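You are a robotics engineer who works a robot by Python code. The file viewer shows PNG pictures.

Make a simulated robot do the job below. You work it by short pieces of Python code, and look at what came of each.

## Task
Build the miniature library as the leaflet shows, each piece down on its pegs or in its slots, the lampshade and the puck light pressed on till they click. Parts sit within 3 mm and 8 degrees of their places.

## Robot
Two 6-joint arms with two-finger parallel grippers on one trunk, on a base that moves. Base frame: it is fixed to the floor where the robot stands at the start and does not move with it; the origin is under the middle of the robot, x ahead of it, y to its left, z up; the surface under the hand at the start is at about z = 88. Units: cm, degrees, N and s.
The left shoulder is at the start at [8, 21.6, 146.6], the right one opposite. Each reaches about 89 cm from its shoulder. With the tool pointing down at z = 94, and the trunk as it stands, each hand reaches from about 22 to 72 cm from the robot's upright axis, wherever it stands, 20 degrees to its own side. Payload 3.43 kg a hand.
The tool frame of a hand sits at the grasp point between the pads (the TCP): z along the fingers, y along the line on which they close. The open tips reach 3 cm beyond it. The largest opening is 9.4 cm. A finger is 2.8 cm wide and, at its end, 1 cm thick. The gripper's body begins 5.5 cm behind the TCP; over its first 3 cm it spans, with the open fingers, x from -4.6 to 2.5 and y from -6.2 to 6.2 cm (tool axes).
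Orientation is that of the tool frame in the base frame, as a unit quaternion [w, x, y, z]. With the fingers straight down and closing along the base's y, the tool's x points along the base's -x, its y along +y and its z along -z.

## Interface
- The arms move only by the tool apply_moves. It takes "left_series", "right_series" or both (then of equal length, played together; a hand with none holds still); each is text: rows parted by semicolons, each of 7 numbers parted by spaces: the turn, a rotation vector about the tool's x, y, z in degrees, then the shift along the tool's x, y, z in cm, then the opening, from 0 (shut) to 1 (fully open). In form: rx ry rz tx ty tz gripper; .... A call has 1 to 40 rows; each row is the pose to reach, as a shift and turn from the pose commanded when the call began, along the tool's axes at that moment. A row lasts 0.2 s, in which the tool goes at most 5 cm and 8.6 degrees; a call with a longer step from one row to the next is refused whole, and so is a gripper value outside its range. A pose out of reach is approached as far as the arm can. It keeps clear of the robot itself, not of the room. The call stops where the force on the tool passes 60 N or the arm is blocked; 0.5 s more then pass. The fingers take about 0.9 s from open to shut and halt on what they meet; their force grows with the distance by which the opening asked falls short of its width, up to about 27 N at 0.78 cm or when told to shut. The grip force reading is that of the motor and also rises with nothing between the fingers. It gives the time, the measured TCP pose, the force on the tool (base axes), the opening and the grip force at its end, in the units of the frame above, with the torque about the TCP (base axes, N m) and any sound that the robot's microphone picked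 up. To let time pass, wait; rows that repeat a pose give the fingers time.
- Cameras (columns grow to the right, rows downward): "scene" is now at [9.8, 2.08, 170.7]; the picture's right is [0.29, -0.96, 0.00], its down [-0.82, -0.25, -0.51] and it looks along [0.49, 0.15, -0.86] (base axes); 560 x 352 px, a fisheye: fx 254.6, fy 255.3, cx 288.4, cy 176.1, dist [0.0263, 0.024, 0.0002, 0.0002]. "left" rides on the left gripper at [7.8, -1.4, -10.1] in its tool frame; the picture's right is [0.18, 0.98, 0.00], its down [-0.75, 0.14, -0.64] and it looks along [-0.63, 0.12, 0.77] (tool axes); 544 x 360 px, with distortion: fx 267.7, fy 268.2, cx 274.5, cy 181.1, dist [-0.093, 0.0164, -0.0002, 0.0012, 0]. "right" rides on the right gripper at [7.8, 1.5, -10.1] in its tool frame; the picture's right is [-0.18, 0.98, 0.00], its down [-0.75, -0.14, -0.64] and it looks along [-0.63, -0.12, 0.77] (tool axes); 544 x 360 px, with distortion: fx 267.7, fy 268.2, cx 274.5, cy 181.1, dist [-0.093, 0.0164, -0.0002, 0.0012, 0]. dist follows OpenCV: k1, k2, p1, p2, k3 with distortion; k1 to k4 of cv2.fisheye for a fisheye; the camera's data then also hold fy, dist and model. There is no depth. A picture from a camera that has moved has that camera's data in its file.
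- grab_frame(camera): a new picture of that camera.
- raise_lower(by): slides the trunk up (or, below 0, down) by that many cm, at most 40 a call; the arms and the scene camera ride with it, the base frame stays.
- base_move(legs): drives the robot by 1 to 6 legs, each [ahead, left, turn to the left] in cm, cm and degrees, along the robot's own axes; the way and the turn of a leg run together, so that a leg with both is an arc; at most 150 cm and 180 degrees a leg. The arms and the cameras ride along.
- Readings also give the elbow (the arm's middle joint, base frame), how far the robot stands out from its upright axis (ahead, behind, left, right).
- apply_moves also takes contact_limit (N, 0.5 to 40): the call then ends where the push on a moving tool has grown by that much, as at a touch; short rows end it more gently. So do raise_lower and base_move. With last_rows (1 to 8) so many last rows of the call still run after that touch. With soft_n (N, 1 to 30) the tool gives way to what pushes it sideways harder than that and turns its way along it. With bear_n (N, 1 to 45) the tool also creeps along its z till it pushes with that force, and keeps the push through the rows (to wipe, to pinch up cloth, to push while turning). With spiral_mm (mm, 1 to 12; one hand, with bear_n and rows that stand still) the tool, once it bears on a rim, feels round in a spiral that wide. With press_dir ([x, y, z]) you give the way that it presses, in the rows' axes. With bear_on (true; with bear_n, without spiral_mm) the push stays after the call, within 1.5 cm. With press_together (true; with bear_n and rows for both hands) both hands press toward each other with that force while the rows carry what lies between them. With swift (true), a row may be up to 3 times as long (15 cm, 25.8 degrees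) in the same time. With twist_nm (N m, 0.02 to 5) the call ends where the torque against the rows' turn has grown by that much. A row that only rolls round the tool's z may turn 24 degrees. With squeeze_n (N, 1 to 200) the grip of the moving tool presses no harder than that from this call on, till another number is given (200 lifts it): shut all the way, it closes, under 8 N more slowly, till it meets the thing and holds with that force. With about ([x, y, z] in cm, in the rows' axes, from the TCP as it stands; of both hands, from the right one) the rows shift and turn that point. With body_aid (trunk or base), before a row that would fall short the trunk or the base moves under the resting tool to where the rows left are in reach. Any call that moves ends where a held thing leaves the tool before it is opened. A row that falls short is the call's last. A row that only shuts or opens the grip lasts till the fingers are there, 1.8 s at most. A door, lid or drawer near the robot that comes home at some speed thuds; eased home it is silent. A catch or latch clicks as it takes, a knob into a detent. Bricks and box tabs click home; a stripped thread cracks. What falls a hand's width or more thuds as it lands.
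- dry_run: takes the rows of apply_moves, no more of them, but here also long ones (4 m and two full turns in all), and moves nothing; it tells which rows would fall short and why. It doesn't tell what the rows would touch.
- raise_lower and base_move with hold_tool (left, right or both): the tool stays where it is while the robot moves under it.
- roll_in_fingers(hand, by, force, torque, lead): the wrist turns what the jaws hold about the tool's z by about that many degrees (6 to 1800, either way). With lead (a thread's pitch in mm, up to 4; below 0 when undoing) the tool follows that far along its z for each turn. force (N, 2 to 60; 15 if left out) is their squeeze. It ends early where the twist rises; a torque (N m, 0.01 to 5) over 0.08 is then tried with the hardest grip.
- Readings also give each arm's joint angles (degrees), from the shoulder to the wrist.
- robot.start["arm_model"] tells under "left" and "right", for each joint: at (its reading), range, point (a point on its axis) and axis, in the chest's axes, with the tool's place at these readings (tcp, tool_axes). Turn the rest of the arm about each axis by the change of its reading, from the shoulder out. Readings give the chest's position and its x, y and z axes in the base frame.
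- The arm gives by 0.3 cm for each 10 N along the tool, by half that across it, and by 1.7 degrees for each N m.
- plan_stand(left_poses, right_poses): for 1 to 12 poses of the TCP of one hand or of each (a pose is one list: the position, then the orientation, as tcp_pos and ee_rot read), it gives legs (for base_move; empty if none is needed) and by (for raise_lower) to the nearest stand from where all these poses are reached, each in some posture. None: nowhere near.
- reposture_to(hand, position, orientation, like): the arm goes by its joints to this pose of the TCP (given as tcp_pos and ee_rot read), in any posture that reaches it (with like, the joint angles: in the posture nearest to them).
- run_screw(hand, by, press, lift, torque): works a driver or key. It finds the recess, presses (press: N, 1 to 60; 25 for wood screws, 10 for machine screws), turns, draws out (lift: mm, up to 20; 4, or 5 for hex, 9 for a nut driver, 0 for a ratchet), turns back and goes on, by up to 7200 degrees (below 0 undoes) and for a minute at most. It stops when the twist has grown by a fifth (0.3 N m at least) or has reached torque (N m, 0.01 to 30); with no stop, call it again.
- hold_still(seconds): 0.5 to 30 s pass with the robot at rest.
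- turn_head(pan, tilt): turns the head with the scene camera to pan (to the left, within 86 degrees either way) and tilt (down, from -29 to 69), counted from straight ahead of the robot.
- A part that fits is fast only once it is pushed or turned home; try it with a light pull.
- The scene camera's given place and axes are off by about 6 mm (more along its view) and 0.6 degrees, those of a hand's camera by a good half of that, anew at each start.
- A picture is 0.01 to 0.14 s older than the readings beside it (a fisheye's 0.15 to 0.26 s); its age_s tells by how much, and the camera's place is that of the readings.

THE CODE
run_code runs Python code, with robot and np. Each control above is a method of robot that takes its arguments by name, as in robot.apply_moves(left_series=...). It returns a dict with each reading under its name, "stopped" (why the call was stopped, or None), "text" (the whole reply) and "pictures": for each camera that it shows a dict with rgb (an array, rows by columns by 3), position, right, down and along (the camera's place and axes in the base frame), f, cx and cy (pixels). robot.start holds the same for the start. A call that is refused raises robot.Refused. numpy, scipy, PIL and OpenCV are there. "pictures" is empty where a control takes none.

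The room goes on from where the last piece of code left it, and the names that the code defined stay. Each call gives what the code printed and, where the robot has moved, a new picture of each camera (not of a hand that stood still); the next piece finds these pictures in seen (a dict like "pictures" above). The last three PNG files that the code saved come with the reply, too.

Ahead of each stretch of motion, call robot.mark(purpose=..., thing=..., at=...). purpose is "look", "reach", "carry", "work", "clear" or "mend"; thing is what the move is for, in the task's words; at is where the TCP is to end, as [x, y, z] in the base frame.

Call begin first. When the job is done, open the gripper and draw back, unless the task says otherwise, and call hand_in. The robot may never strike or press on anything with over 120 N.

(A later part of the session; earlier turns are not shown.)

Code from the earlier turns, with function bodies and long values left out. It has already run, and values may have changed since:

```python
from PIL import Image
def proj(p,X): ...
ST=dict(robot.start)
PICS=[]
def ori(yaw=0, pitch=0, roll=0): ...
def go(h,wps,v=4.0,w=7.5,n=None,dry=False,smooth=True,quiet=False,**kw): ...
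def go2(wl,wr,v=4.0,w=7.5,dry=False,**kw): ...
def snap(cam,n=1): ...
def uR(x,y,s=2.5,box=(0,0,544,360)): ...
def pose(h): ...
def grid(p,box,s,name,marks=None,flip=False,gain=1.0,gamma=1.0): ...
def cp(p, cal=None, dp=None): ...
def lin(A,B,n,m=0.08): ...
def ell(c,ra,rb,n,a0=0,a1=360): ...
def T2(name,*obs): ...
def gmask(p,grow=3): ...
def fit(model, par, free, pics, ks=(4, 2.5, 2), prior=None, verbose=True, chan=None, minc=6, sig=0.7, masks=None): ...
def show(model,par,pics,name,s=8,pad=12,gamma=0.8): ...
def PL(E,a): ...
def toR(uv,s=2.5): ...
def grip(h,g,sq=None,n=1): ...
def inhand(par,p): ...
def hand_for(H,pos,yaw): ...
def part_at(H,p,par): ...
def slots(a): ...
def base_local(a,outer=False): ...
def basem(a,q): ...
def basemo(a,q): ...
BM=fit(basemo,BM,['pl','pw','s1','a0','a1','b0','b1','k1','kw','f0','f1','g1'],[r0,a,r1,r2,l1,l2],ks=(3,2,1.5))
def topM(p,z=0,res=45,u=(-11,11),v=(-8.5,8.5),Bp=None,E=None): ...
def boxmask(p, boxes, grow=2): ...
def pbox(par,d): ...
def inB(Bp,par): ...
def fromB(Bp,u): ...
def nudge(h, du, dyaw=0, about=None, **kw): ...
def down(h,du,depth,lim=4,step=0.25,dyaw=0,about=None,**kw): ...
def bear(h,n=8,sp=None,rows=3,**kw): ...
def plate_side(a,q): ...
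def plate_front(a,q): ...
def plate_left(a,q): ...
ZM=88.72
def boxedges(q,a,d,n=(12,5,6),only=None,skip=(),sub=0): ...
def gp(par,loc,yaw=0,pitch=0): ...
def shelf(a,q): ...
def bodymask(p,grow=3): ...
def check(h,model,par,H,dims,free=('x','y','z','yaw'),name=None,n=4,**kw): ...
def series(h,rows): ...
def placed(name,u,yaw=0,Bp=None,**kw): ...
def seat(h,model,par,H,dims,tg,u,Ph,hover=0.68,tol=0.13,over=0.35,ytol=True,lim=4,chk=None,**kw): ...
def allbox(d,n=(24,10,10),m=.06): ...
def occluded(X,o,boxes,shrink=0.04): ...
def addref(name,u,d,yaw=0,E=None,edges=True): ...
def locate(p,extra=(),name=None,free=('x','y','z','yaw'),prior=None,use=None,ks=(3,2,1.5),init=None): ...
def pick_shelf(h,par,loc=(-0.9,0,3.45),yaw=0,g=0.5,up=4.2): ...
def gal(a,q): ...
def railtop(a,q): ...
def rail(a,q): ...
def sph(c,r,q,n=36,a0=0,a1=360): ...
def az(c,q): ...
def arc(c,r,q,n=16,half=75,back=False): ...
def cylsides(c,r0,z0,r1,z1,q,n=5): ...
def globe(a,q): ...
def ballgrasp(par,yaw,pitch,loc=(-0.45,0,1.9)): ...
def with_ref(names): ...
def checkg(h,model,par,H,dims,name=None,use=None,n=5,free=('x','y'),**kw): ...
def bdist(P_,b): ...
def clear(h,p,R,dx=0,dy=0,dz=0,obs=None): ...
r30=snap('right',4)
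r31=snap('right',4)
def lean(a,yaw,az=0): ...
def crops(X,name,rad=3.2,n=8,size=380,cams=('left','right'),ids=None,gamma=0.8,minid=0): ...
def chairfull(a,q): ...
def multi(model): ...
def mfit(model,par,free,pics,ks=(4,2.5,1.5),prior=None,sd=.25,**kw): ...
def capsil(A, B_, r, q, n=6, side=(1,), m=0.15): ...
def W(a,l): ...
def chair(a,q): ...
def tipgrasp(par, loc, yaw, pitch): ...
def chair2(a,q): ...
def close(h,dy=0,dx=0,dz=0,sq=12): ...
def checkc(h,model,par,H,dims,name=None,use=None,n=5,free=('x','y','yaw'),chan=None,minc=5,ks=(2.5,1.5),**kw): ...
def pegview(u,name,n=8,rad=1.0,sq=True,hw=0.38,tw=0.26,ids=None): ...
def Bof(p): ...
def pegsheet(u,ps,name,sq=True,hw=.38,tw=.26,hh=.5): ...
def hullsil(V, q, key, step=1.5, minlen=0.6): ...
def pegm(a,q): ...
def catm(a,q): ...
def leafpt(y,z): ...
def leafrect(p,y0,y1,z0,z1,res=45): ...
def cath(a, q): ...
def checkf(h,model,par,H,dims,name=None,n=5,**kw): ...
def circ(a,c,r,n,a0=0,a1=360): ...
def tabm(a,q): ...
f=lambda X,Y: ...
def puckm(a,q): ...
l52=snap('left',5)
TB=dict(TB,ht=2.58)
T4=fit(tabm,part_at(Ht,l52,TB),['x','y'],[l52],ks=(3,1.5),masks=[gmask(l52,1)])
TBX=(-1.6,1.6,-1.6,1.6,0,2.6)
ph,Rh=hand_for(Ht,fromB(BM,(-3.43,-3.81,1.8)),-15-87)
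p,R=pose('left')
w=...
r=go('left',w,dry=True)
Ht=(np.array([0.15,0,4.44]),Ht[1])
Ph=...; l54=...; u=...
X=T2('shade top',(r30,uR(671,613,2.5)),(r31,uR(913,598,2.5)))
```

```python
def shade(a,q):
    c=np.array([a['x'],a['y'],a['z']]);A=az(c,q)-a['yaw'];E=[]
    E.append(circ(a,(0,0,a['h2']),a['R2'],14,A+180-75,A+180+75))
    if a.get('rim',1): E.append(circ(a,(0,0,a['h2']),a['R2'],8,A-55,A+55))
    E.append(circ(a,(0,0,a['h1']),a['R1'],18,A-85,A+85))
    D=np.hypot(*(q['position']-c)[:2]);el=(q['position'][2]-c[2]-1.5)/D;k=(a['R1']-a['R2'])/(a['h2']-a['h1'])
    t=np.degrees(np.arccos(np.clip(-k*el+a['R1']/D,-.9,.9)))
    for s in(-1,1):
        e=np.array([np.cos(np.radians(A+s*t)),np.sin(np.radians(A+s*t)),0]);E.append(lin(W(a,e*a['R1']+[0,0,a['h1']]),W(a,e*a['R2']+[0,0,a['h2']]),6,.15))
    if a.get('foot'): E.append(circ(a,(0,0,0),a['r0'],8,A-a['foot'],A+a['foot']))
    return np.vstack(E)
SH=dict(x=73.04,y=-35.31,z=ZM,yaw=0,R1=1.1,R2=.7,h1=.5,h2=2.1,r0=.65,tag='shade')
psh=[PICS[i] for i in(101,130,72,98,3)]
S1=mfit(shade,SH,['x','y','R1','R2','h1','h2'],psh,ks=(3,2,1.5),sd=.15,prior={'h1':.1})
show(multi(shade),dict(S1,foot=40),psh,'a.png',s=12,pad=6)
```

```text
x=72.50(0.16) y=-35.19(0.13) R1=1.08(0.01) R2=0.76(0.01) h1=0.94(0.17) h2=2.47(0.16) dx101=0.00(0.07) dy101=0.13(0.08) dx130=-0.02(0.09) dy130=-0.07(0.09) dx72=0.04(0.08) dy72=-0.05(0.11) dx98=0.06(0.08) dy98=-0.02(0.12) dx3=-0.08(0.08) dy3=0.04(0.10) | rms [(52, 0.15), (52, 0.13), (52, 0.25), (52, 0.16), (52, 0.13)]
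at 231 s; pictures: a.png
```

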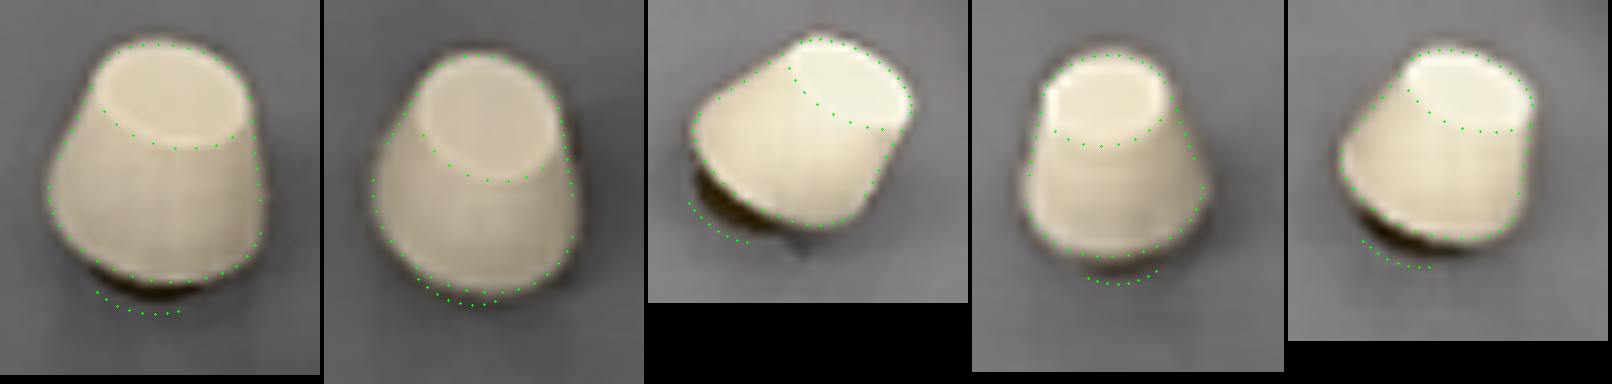

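```python
SH=dict(x=72.75,y=-35.3,z=ZM,yaw=0,R1=1.09,R2=.76,h1=.7,h2=2.25,r0=.65,tag='shade')
Pg,Rg=tipgrasp(SH,(0,0,0.45),0,6);print(Pg)
p,R=pose('left')
robot.mark(purpose='clear',thing='round table',at=[62,28,104])
grip('left',0.45)
addref('table',(-3.43,-3.81,0),TBX,edges=False)
robot.mark(purpose='reach',thing='lampshade',at=Pg.round(1).tolist())
wl=[(p-R[:,2]*4.5,R,0.45),((55,13,102),ori(-8,20),0.4),((58,22,103.5),ori(0,18),0.3),((62,28,104),ori(0,15),0.25)]
wr=[((70.5,-33,103),ori(0,10),0.38),(Pg-Rg[:,2]*4.5,Rg,0.38)]
r=go2(wl,wr,dry=True)
if 'every row' in r['text']:
    go2(wl,wr)
    r33=snap('right',5)
    S2=fit(shade,SH,['x','y'],[r33],ks=(6,3,1.5),masks=[gmask(r33,1)])
    S2b=fit(shade,S2,['x','y','R1','R2','h2'],[r33],ks=(1.5,),masks=[gmask(r33,1)])
    show(shade,dict(S2,foot=40),[r33],'a.png',s=12,pad=15);print(inhand(S2,r33)[0])
```

```text
[ 72.44 -35.3   92.15]
left p [55.42  6.82 94.73] yaw/roll/pitch [-15.19   0.12  20.  ] F [-0.2, -0.2, 0.1] T [-0.01, 0.01, -0.02] w 4.23 gf 0.1
  t 232.1 stopped: None ["left joints allow a turn about the tool's z of: [200.0, -130.0]"]
9 every row is in reach
left p [ 61.86  27.78 103.89] yaw/roll/pitch [ 0.27 -0.27 14.9 ] F [-0.2, 0.5, 0.3] T [0.0, -0.02, 0.01] w 2.36 gf 0.1
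right p [ 71.84 -34.89  96.58] yaw/roll/pitch [ 0.04 -0.05  6.13] F [-0.4, -0.1, 0.3] T [0.0, -0.03, 0.0] w 3.58 gf 0.0
  t 235.1 stopped: None ["left joints allow a turn about the tool's z of: [170.0, -160.0]", "right joints allow a turn about the tool's z of: [200.0, -140.0]"]
x=72.47(0.01) y=-35.07(0.01) | rms [(50, 0.22)]
x=72.48(0.02) y=-35.07(0.01) R1=1.11(0.01) R2=0.78(0.01) h2=2.21(0.04) | rms [(49, 0.15)]
[ 0.22 -0.17  7.88]
at 235 s; pictures: scene, right, left, a.png
```

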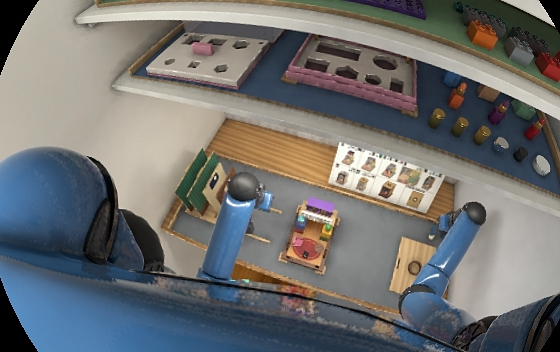

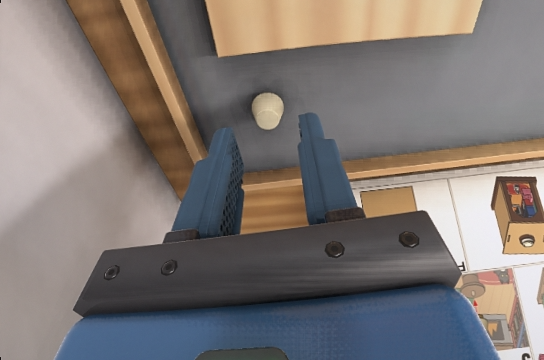

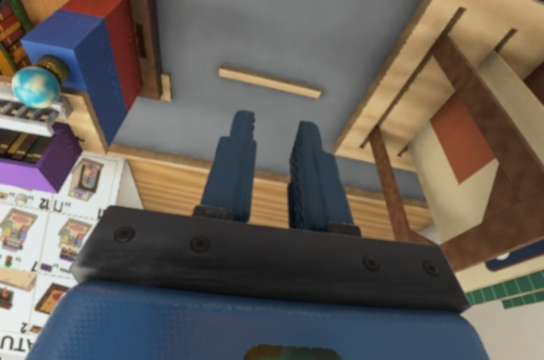

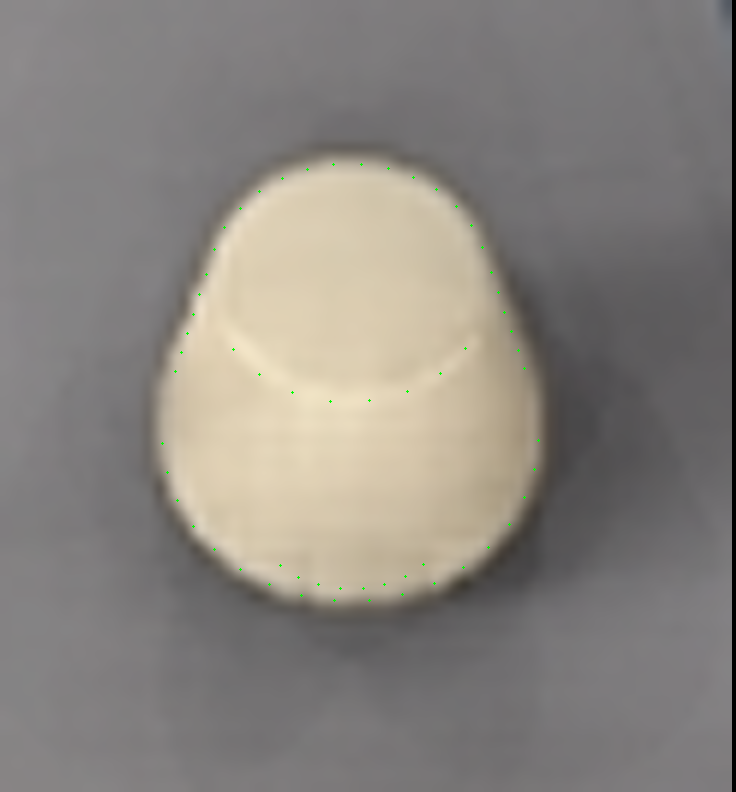

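```python
def shadeJ(a,q): return shade(dict(a,foot={72:45,3:35,101:22}.get(q['id'],0)),q)
psh2=psh+[r33]
S3=mfit(shadeJ,dict(SH,x=72.6,y=-35.2,h1=.8,h2=2.33,**{'dx%d'%r33['id']:-.2,'dy%d'%r33['id']:.13}),['x','y','R1','R2','h1','h2','r0'],psh2,ks=(2,1.5,1.2),sd=.2)
show(multi(shadeJ),S3,psh2,'a.png',s=12,pad=6)
Image.fromarray(leafrect(PICS[11],-19,-24.5,99.5,104.5,170)).save('b.png')
```

```text
x=72.49(0.13) y=-35.18(0.11) R1=1.08(0.01) R2=0.76(0.01) h1=0.96(0.12) h2=2.48(0.11) r0=0.46(0.15) dx101=-0.00(0.09) dy101=0.13(0.09) dx130=-0.03(0.09) dy130=-0.08(0.09) dx72=0.04(0.09) dy72=-0.05(0.11) dx98=0.05(0.09) dy98=-0.03(0.10) dx3=-0.09(0.09) dy3=0.04(0.11) dx131=-0.18(0.09) dy131=0.14(0.10) | rms [(52, 0.16), (52, 0.13), (59, 0.2), (52, 0.16), (59, 0.15), (47, 0.11)]
at 235 s; pictures: a.png, b.png
```

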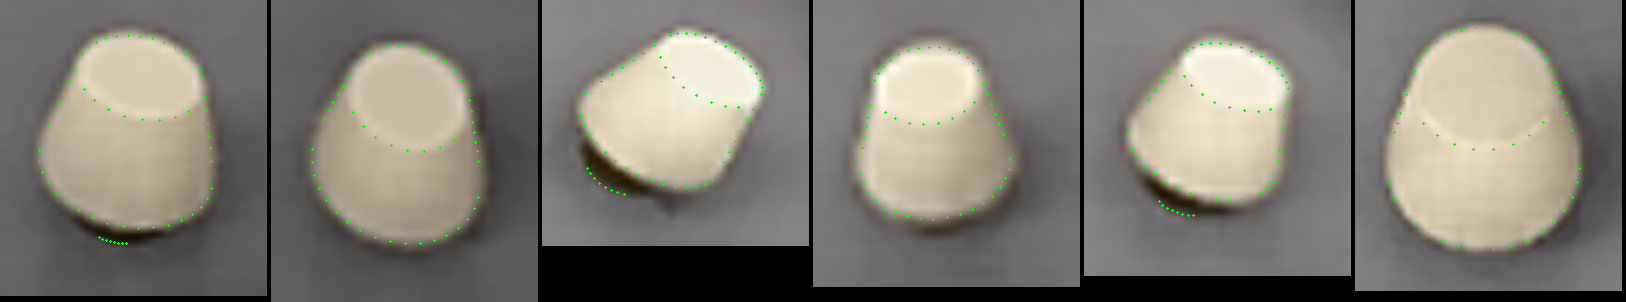

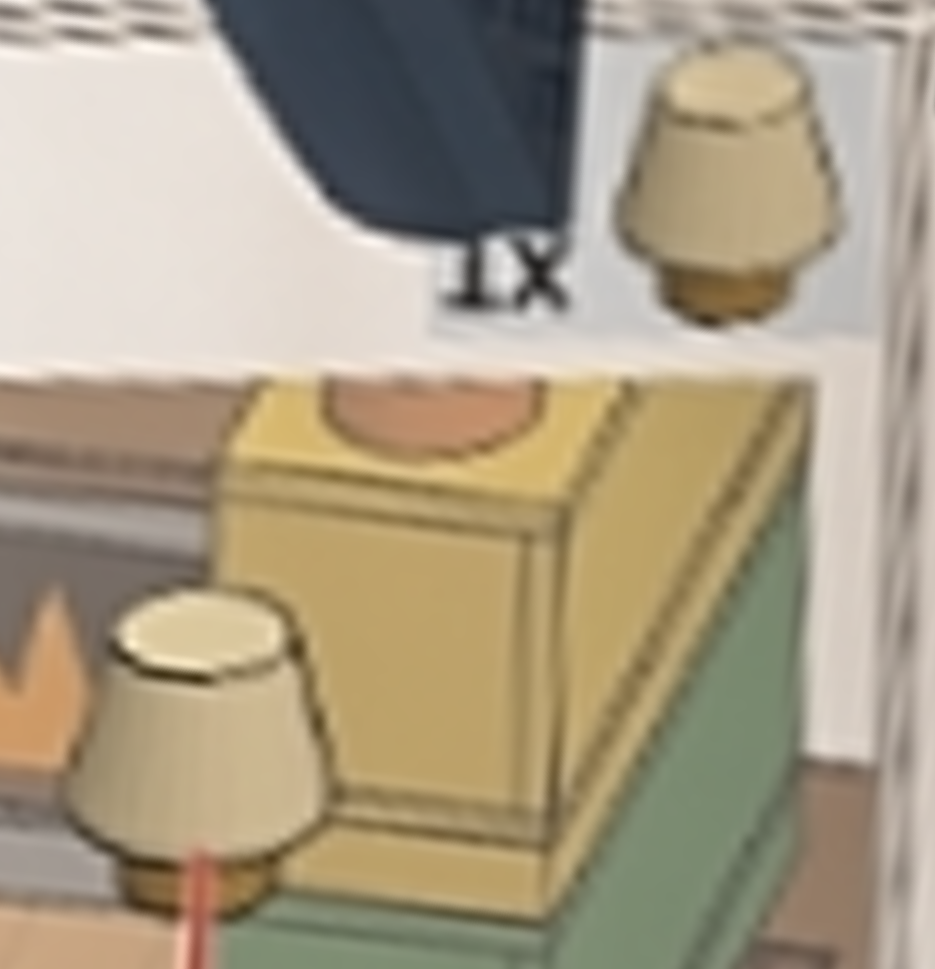

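```python
SH=fit(shade,dict(SH,x=72.4,y=-35.07,R1=1.1,R2=.77,h1=.8,h2=2.32,r0=.66),['x','y'],[r33],ks=(2,1.5),masks=[gmask(r33,1)])
Pg,Rg=tipgrasp(SH,(0.0,0,0.45),0,6);print(Pg)
robot.mark(purpose='reach',thing='lampshade',at=Pg.round(1).tolist())
go('right',[(Pg-Rg[:,2]*2,Rg,0.36),(Pg,Rg,0.36)],v=1.0,contact_limit=4)
r34=snap('right',5)
S4=fit(shade,SH,['x','y'],[r34],ks=(5,3,1.5),masks=[gmask(r34,1)])
S4b=fit(shade,S4,['x','y','z'],[r34],ks=(1.5,),masks=[gmask(r34,1)])
show(shade,dict(S4,foot=40),[r34],'a.png',s=10,pad=25);print(inhand(S4,r34)[0],inhand(S4b,r34)[0])
```

```text
x=72.42(0.01) y=-35.06(0.01) | rms [(49, 0.13)]
[ 72.1  -35.06  92.15]
right p [ 72.37 -35.38  92.17] yaw/roll/pitch [-0.01  0.09  6.03] F [0.1, 0.3, -0.6] T [-0.04, -0.01, -0.01] w 3.38 gf 0.1
  t 237.5 stopped: None ["right joints allow a turn about the tool's z of: [200.0, -140.0]"]
x=72.66(0.01) y=-35.23(0.01) | rms [(51, 0.51)]
x=72.53(0.04) y=-35.21(0.01) z=88.88(0.05) | rms [(50, 0.19)]
[0.07 0.14 3.47] [0.18 0.16 3.29]
at 238 s; pictures: scene, right, a.png
```

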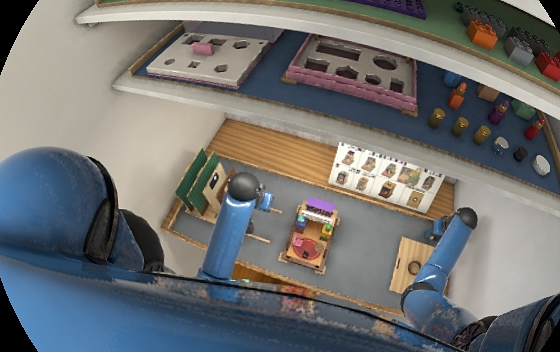

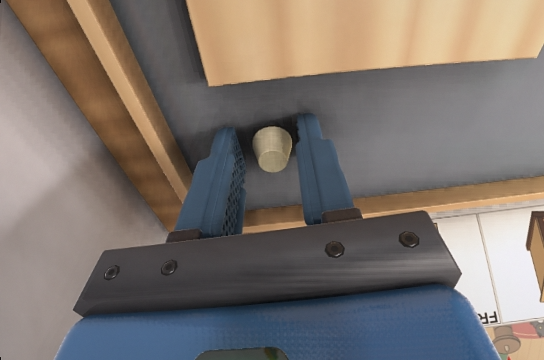

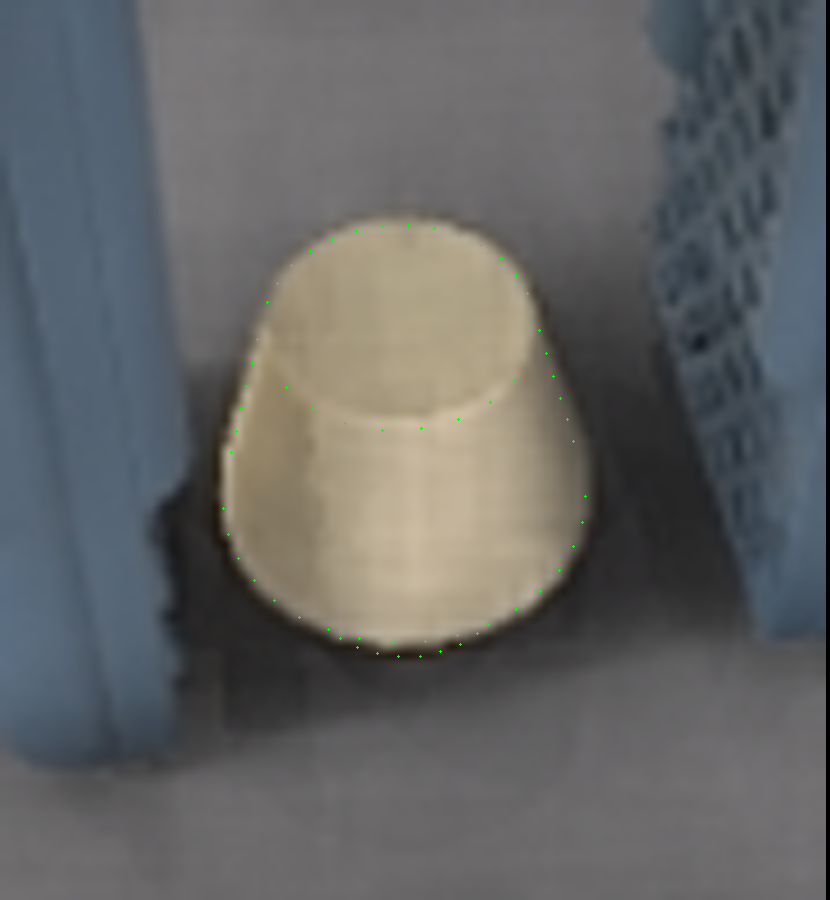

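```python
close('right',dy=0.14,sq=18)
r35=snap('right',5)
Hs=(np.array([0.15,0,3.34]),ori(0,6).T)
S5=fit(shade,part_at(Hs,r35,SH),['x','y'],[r35],ks=(3,1.5),masks=[gmask(r35,1)])
S5b=fit(shade,S5,['x','y','z','ry','rx'],[r35],ks=(1.5,1.2),masks=[gmask(r35,1)],prior={'z':.1})
show(shade,dict(S5,foot=40),[r35],'a.png',s=10,pad=25);print(inhand(S5,r35)[0],inhand(S5b,r35)[0])
```

```text
right p [ 72.32 -35.16  92.09] yaw/roll/pitch [0.1  0.06 6.01] F [0.4, 0.4, 0.1] T [-0.01, 0.01, 0.04] w 2.03 gf 15.7
  t 238.6 stopped: None ["right joints allow a turn about the tool's z of: [200.0, -140.0]"]
x=72.55(0.01) y=-35.20(0.02) | rms [(23, 0.32)]
x=72.43(0.05) y=-35.24(0.05) z=88.78(0.05) ry=3.70(0.91) rx=-1.17(1.52) | rms [(24, 0.14)]
[ 0.12 -0.05  3.34] [ 0.23 -0.09  3.31]
at 239 s; pictures: scene, right, a.png
```

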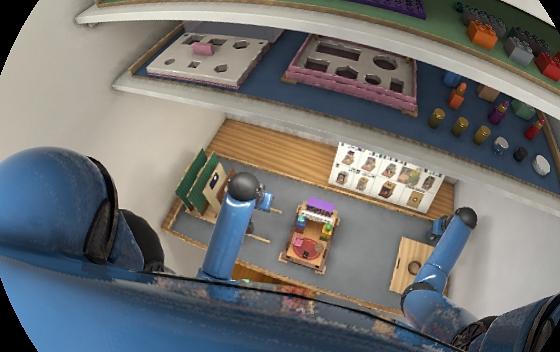

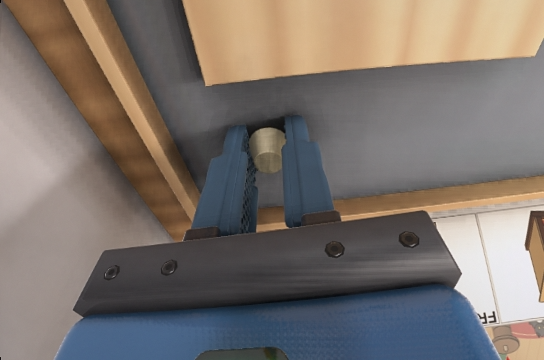

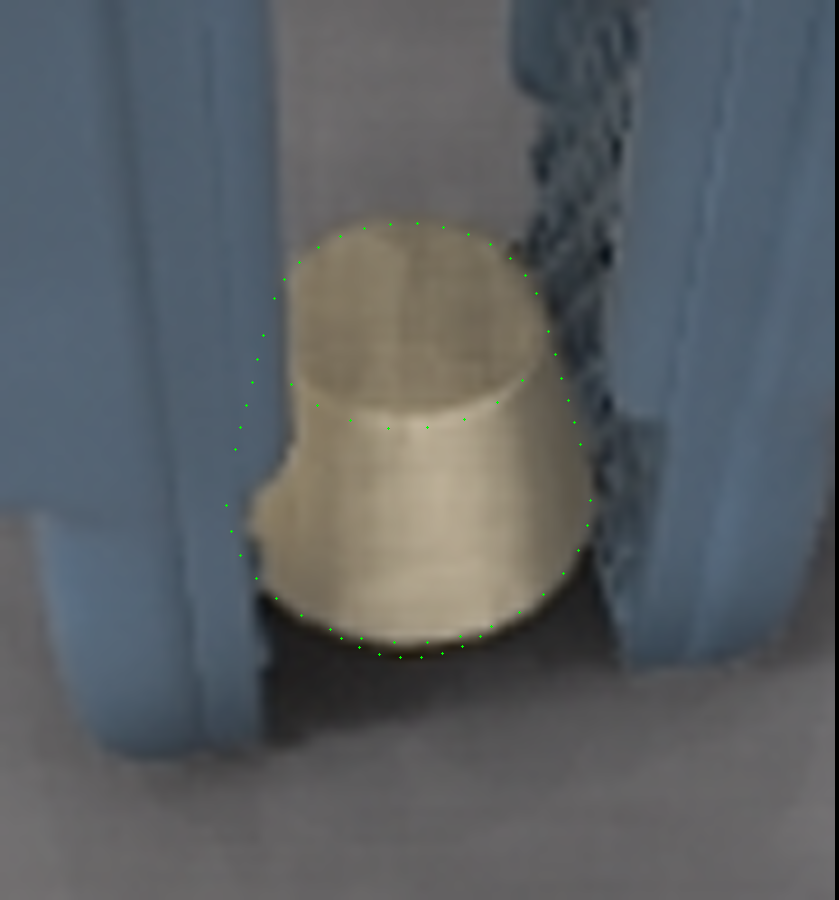

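```python
S6=fit(shade,S4b,['x','y','z','h2','R2'],[r34],ks=(1.5,1.2),masks=[gmask(r34,1)]);print(inhand(S6,r34)[0])
S7=fit(shade,dict(S6,x=72.42,y=-35.06,z=ZM),['x','y','z','h2','R2'],[r33],ks=(1.5,1.2),masks=[gmask(r33,1)]);print(inhand(S7,r33)[0])
SH=dict(SH,h2=(2*S6['h2']+S7['h2'])/3,R2=(S6['R2']+S7['R2'])/2)
S5=fit(shade,part_at(Hs,r35,SH),['x','y'],[r35],ks=(2,1.5),masks=[gmask(r35,1)]);Hs=(inhand(S5,r35)[0],Hs[1]);print(Hs[0])
SB=(-1.1,1.1,-1.1,1.1,0,2.4)
ph,Rh=hand_for(Hs,fromB(BM,(-3.55,-3.81,2.58+2.0)),0);print(ph)
robot.mark(purpose='carry',thing='lampshade',at=ph.round(1).tolist())
p,R=pose('right')
w=[(p+[0,0,3],R),((68,-28,98.5),R),((57.5,-3,100.5),ori(0,8)),(ph+[-0.2,-2,1.2],Rh),(ph,Rh)]
r=go('right',w,dry=True)
if 'every row' in r['text']:
    go('right',w)
    r36,Ph,Bp,u=checkc('right',shade,SH,Hs,SB,name='a.png',free=('x','y'))
    show(shade,dict(Ph,foot=40),[r36],'b.png',s=8,pad=45)
```

```text
x=72.43(0.09) y=-35.19(0.02) z=89.05(0.13) h2=2.32(0.04) R2=0.73(0.01) | rms [(52, 0.24)]
[0.27 0.18 3.11]
x=72.32(0.09) y=-35.04(0.02) z=88.92(0.18) h2=2.36(0.05) R2=0.71(0.01) | rms [(48, 0.18)]
[ 0.34 -0.14  7.67]
x=72.57(0.01) y=-35.21(0.02) | rms [(27, 0.54)]
[ 0.09 -0.06  3.35]
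[56.48  6.48 98.47]
14 every row is in reach
right p [56.56  6.65 98.46] yaw/roll/pitch [-0.29  0.04  5.91] F [-0.3, -0.2, 0.6] T [-0.01, 0.0, -0.02] w 2.03 gf 15.1
  t 241.9 stopped: None ["right joints allow a turn about the tool's z of: [130.0, -210.0]"]
x=56.82(0.01) y=6.57(0.02) | rms [(28, 0.57)]
x=60.48(0.01) y=9.91(0.00) z=90.56(0.01) yaw=-2.75(0.04) | rms [(255, 0.31)]
part in plate frame [-3.49 -3.52  4.55  2.46] tilt 0.0 0.1  by readings [-3.47 -3.66  4.56  2.41] hand [ 0.08 -0.08  3.35]
at 242 s; pictures: scene, right, a.png, b.png
```

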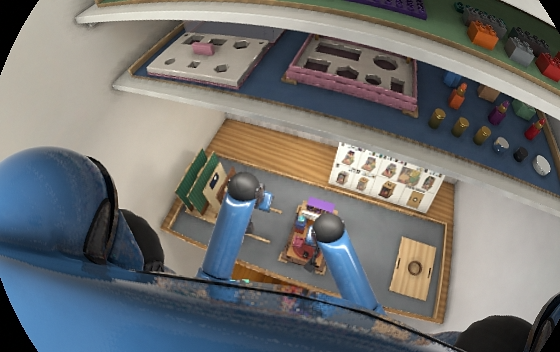

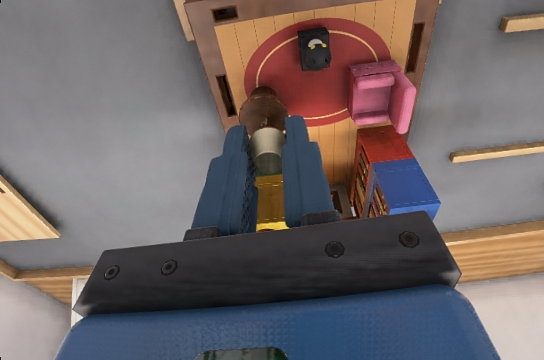

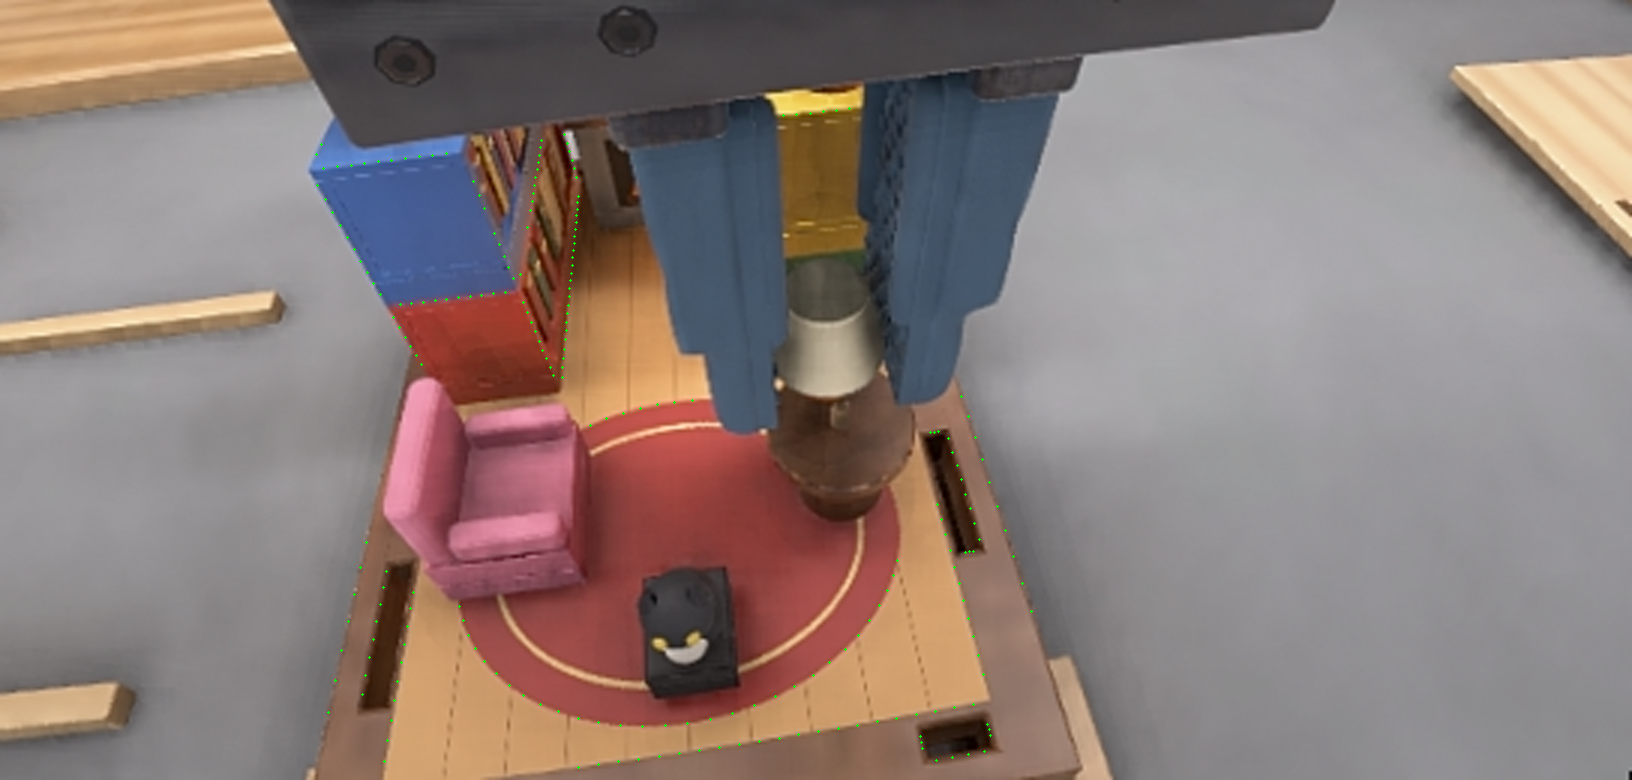

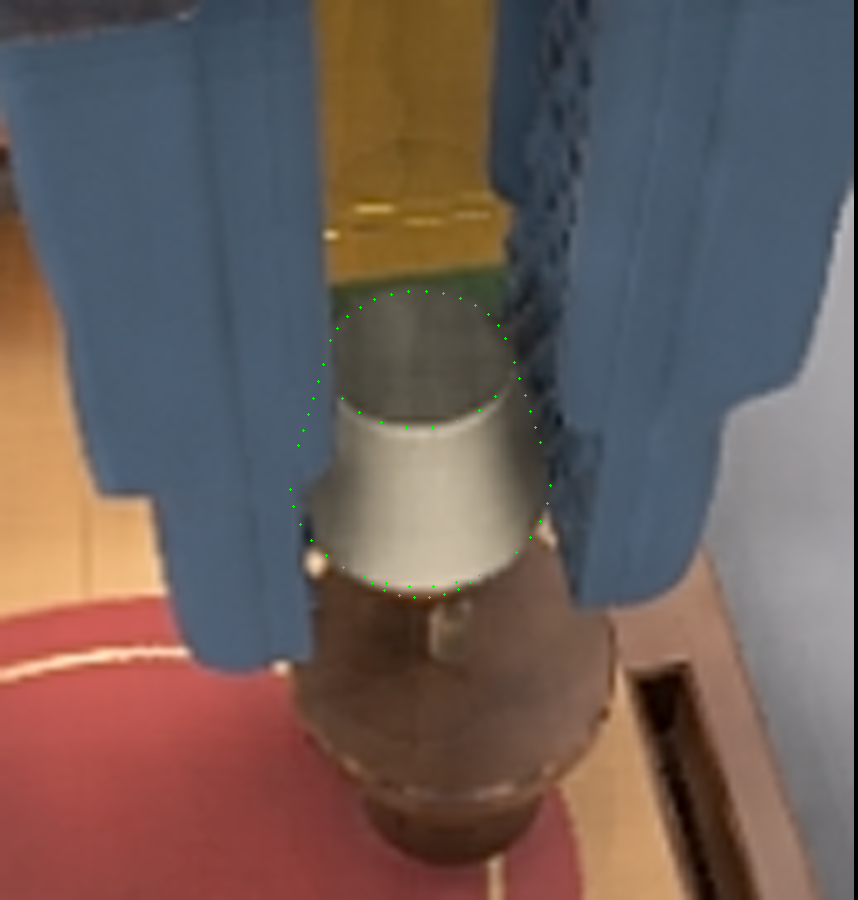

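```python
def tabv(a,q):
    c=np.array([a['x'],a['y'],a['z']]);A=az(c,q)-a['yaw']
    return np.vstack([circ(a,(0,0,a['ht']),a['R'],30,A-100,A+100),circ(a,(0,0,0),a['r'],12,A-60,A+60)])
X=fromB(Bp,(-3.43,-3.81,0));TT=dict(TB,x=X[0],y=X[1],z=X[2],ht=2.6)
TT1=fit(tabv,TT,['x','y','R','ht'],[r36],ks=(2.5,1.5),masks=[gmask(r36,1)],prior={'ht':.08,'R':.05});print(inB(Bp,TT1))
TT2=fit(lambda a,q:tabv(a,q)[30:],TT,['x','y'],[r36],ks=(2.5,1.5),masks=[gmask(r36,1)]);print(inB(Bp,TT2))
q=cp(r36);pg=np.vstack([ell(W(TT1,(0,0,TT1['ht'])),.18,.18,10)[:,:3],ell(W(TT1,(0,0,TT1['ht']+.6)),.12,.12,6)[:,:3],tabv(TT1,q)[:,:3]])
grid(r36,(232,80,296,135),16,'a.png',proj(q,pg),True,gamma=.6)
grid(r36,(232,80,296,135),16,'b.png',None,True,gamma=.6)
```

```text
x=56.81(0.01) y=6.27(0.01) R=1.59(0.01) ht=2.56(0.04) | rms [(34, 0.26)]
[-3.49 -3.82  0.    2.75]
x=56.81(0.01) y=6.28(0.02) | rms [(12, 0.15)]
[-3.49 -3.81  0.    2.75]
at 242 s; pictures: a.png, b.png
```

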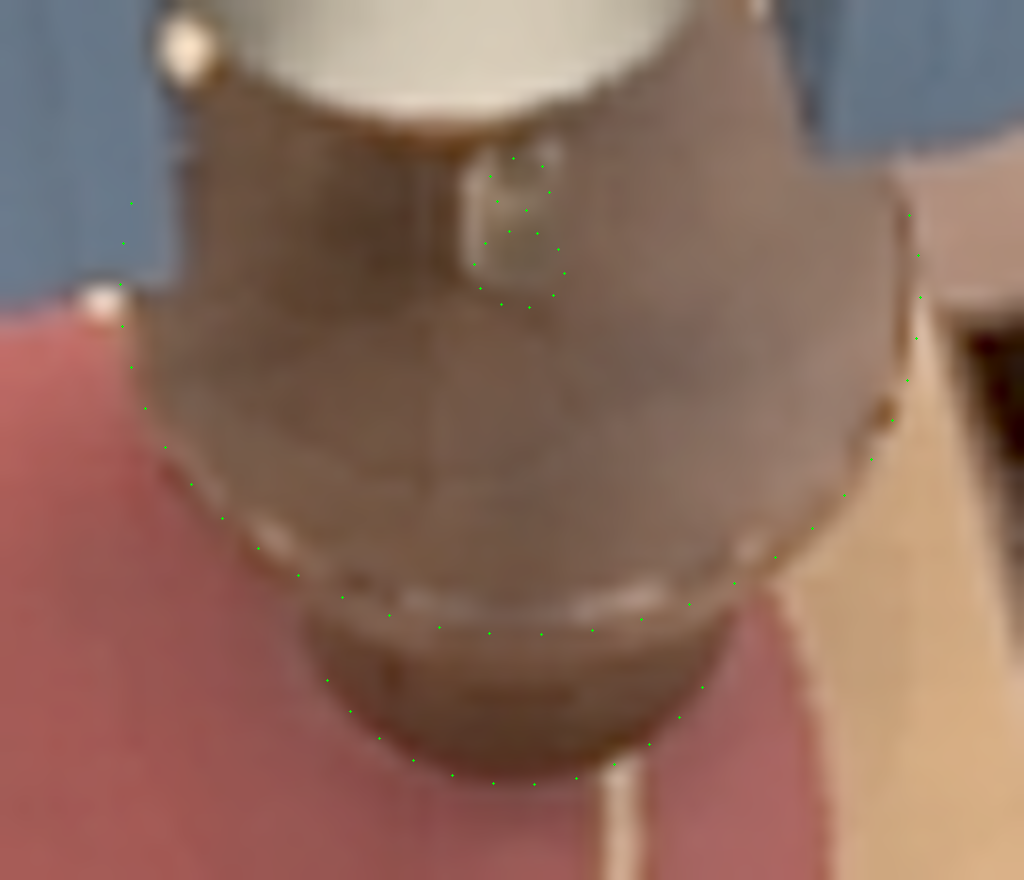

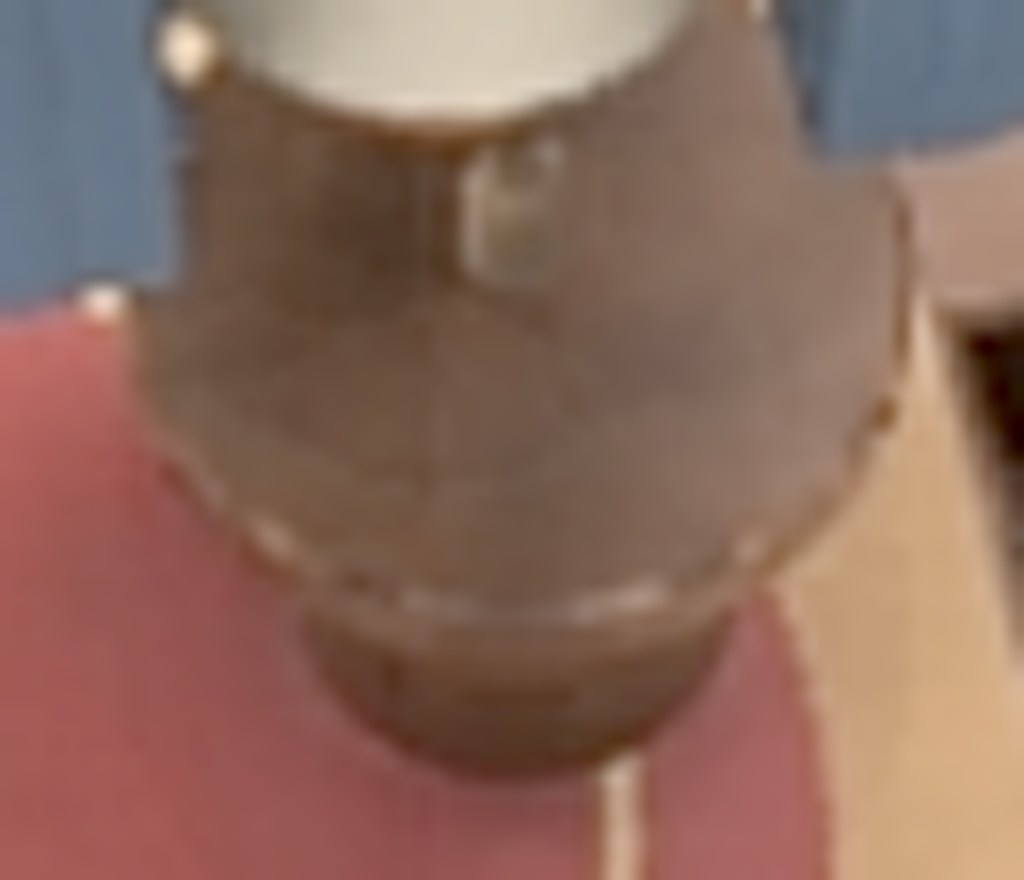

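```python
Hs=(np.array([0.14,-0.05,3.28]),Hs[1])
Ph=part_at(Hs,r36,SH);u=inB(Bp,Ph);print(u)
robot.mark(purpose='carry',thing='lampshade',at=hand_for(Hs,fromB(BM,(-3.45,-3.8,2.58)),0)[0].round(1).tolist())
nudge('right',[-3.45-u[0],-3.8-u[1],3.55-u[2]])
r37,Ph,Bp,u=checkc('right',shade,SH,Hs,SB,name='a.png',free=('x','y'))
X=fromB(Bp,(-3.45,-3.81,0));TT1=fit(tabv,dict(TT1,x=X[0],y=X[1],z=X[2]),['x','y'],[r37],ks=(2,1.5),masks=[gmask(r37,1)]);print(inB(Bp,TT1))
show(lambda a,q:np.vstack([shade(a,q),tabv(TT1,q)]),dict(Ph,foot=40),[r37],'b.png',s=9,pad=20)
```

```text
[-3.56 -3.49  4.62  2.46]
right p [56.65  6.49 97.41] yaw/roll/pitch [-0.21  0.05  5.9 ] F [-0.1, -0.3, -0.2] T [-0.01, 0.01, 0.02] w 2.03 gf 15.7
  t 242.4 stopped: None ["right joints allow a turn about the tool's z of: [130.0, -210.0]"]
x=56.85(0.01) y=6.42(0.01) | rms [(28, 0.51)]
x=60.44(0.01) y=10.10(0.01) z=90.52(0.01) yaw=-2.64(0.05) | rms [(217, 0.29)]
part in plate frame [-3.41 -3.84  3.61  2.43] tilt 0.0 0.1  by readings [-3.43 -3.8   3.58  2.49] hand [ 0.13 -0.07  3.28]
x=56.79(0.01) y=6.45(0.01) | rms [(25, 0.35)]
[-3.48 -3.81  0.    2.64]
at 242 s; pictures: scene, right, a.png, b.png
```

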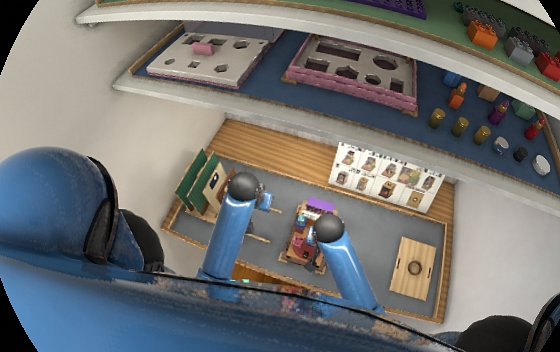

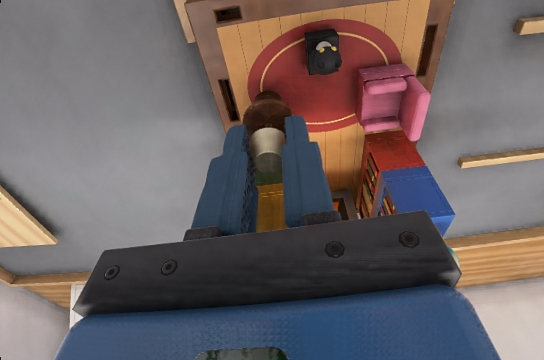

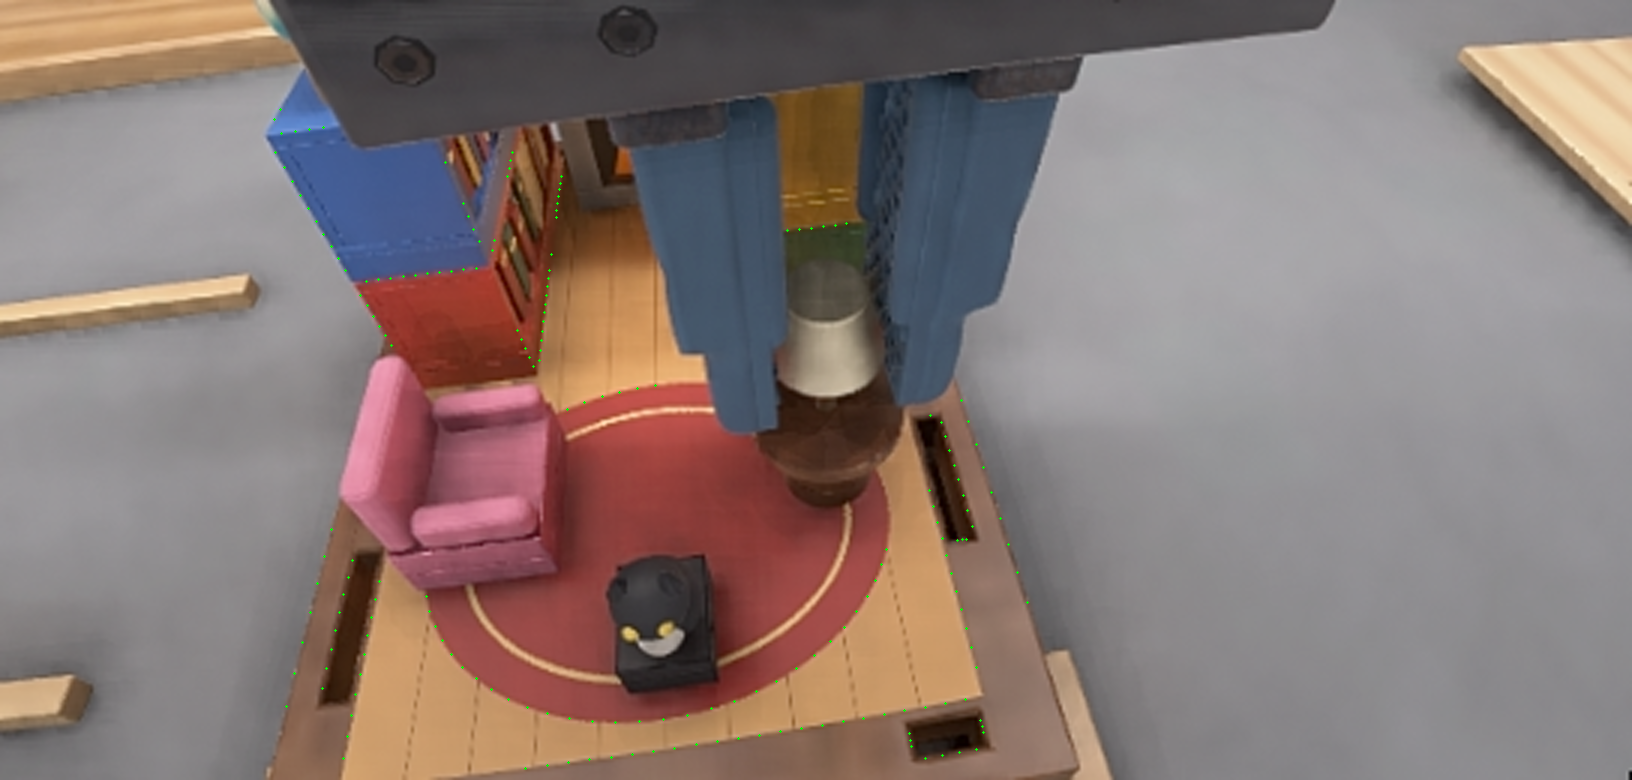

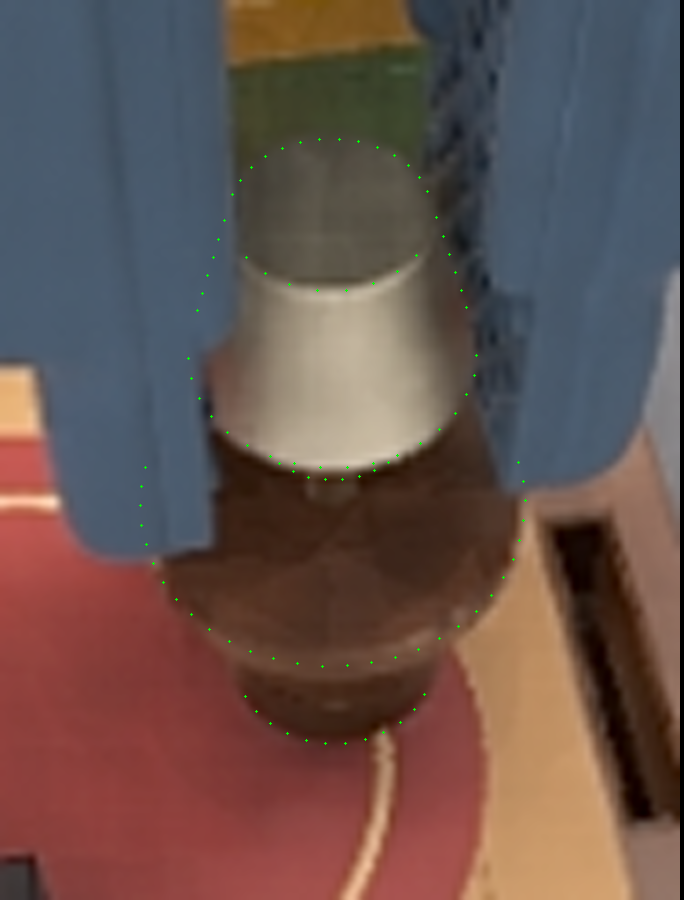

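```python
r=down('right',(-0.04,0.02),1.3,lim=3)
r38,Ph,Bp,u=checkc('right',shade,SH,Hs,SB,name='a.png',free=('x','y'))
X=fromB(Bp,(-3.45,-3.81,0));TT1=fit(tabv,dict(TT1,x=X[0],y=X[1],z=X[2]),['x','y'],[r38],ks=(2,1.5),masks=[gmask(r38,1)]);print(inB(Bp,TT1))
show(lambda a,q:np.vstack([shade(a,q),tabv(TT1,q)]),dict(Ph,foot=40),[r38],'b.png',s=9,pad=20)
```

```text
right p [56.61  6.24 97.02] yaw/roll/pitch [-0.22  0.05  5.89] F [-0.1, -0.7, 0.9] T [0.01, -0.01, -0.02] w 2.03 gf 15.5
  t 244.0 stopped: stopped in row 5 (right hand): the force on the tool changed by as much as was asked; the commanded pose now lies on the row's line, as far along as the tool got ["right joints allow a turn about the tool's z of: [130.0, -210.0]", "stopped in row 5 (right hand): the force on the tool changed by as much as was asked; the commanded pose now lies on the row's line, as far along as the tool got"]
x=56.80(0.01) y=6.17(0.02) | rms [(27, 0.48)]
x=60.52(0.01) y=10.07(0.00) z=90.55(0.01) yaw=-2.61(0.04) | rms [(218, 0.22)]
part in plate frame [-3.53 -4.07  3.2   2.39] tilt 0.0 0.1  by readings [-3.47 -4.05  3.19  2.48] hand [ 0.14 -0.07  3.28]
x=56.85(0.01) y=6.42(0.02) | rms [(18, 0.35)]
[-3.5  -3.82  0.    2.61]
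at 244 s; pictures: scene, right, a.png, b.png
```

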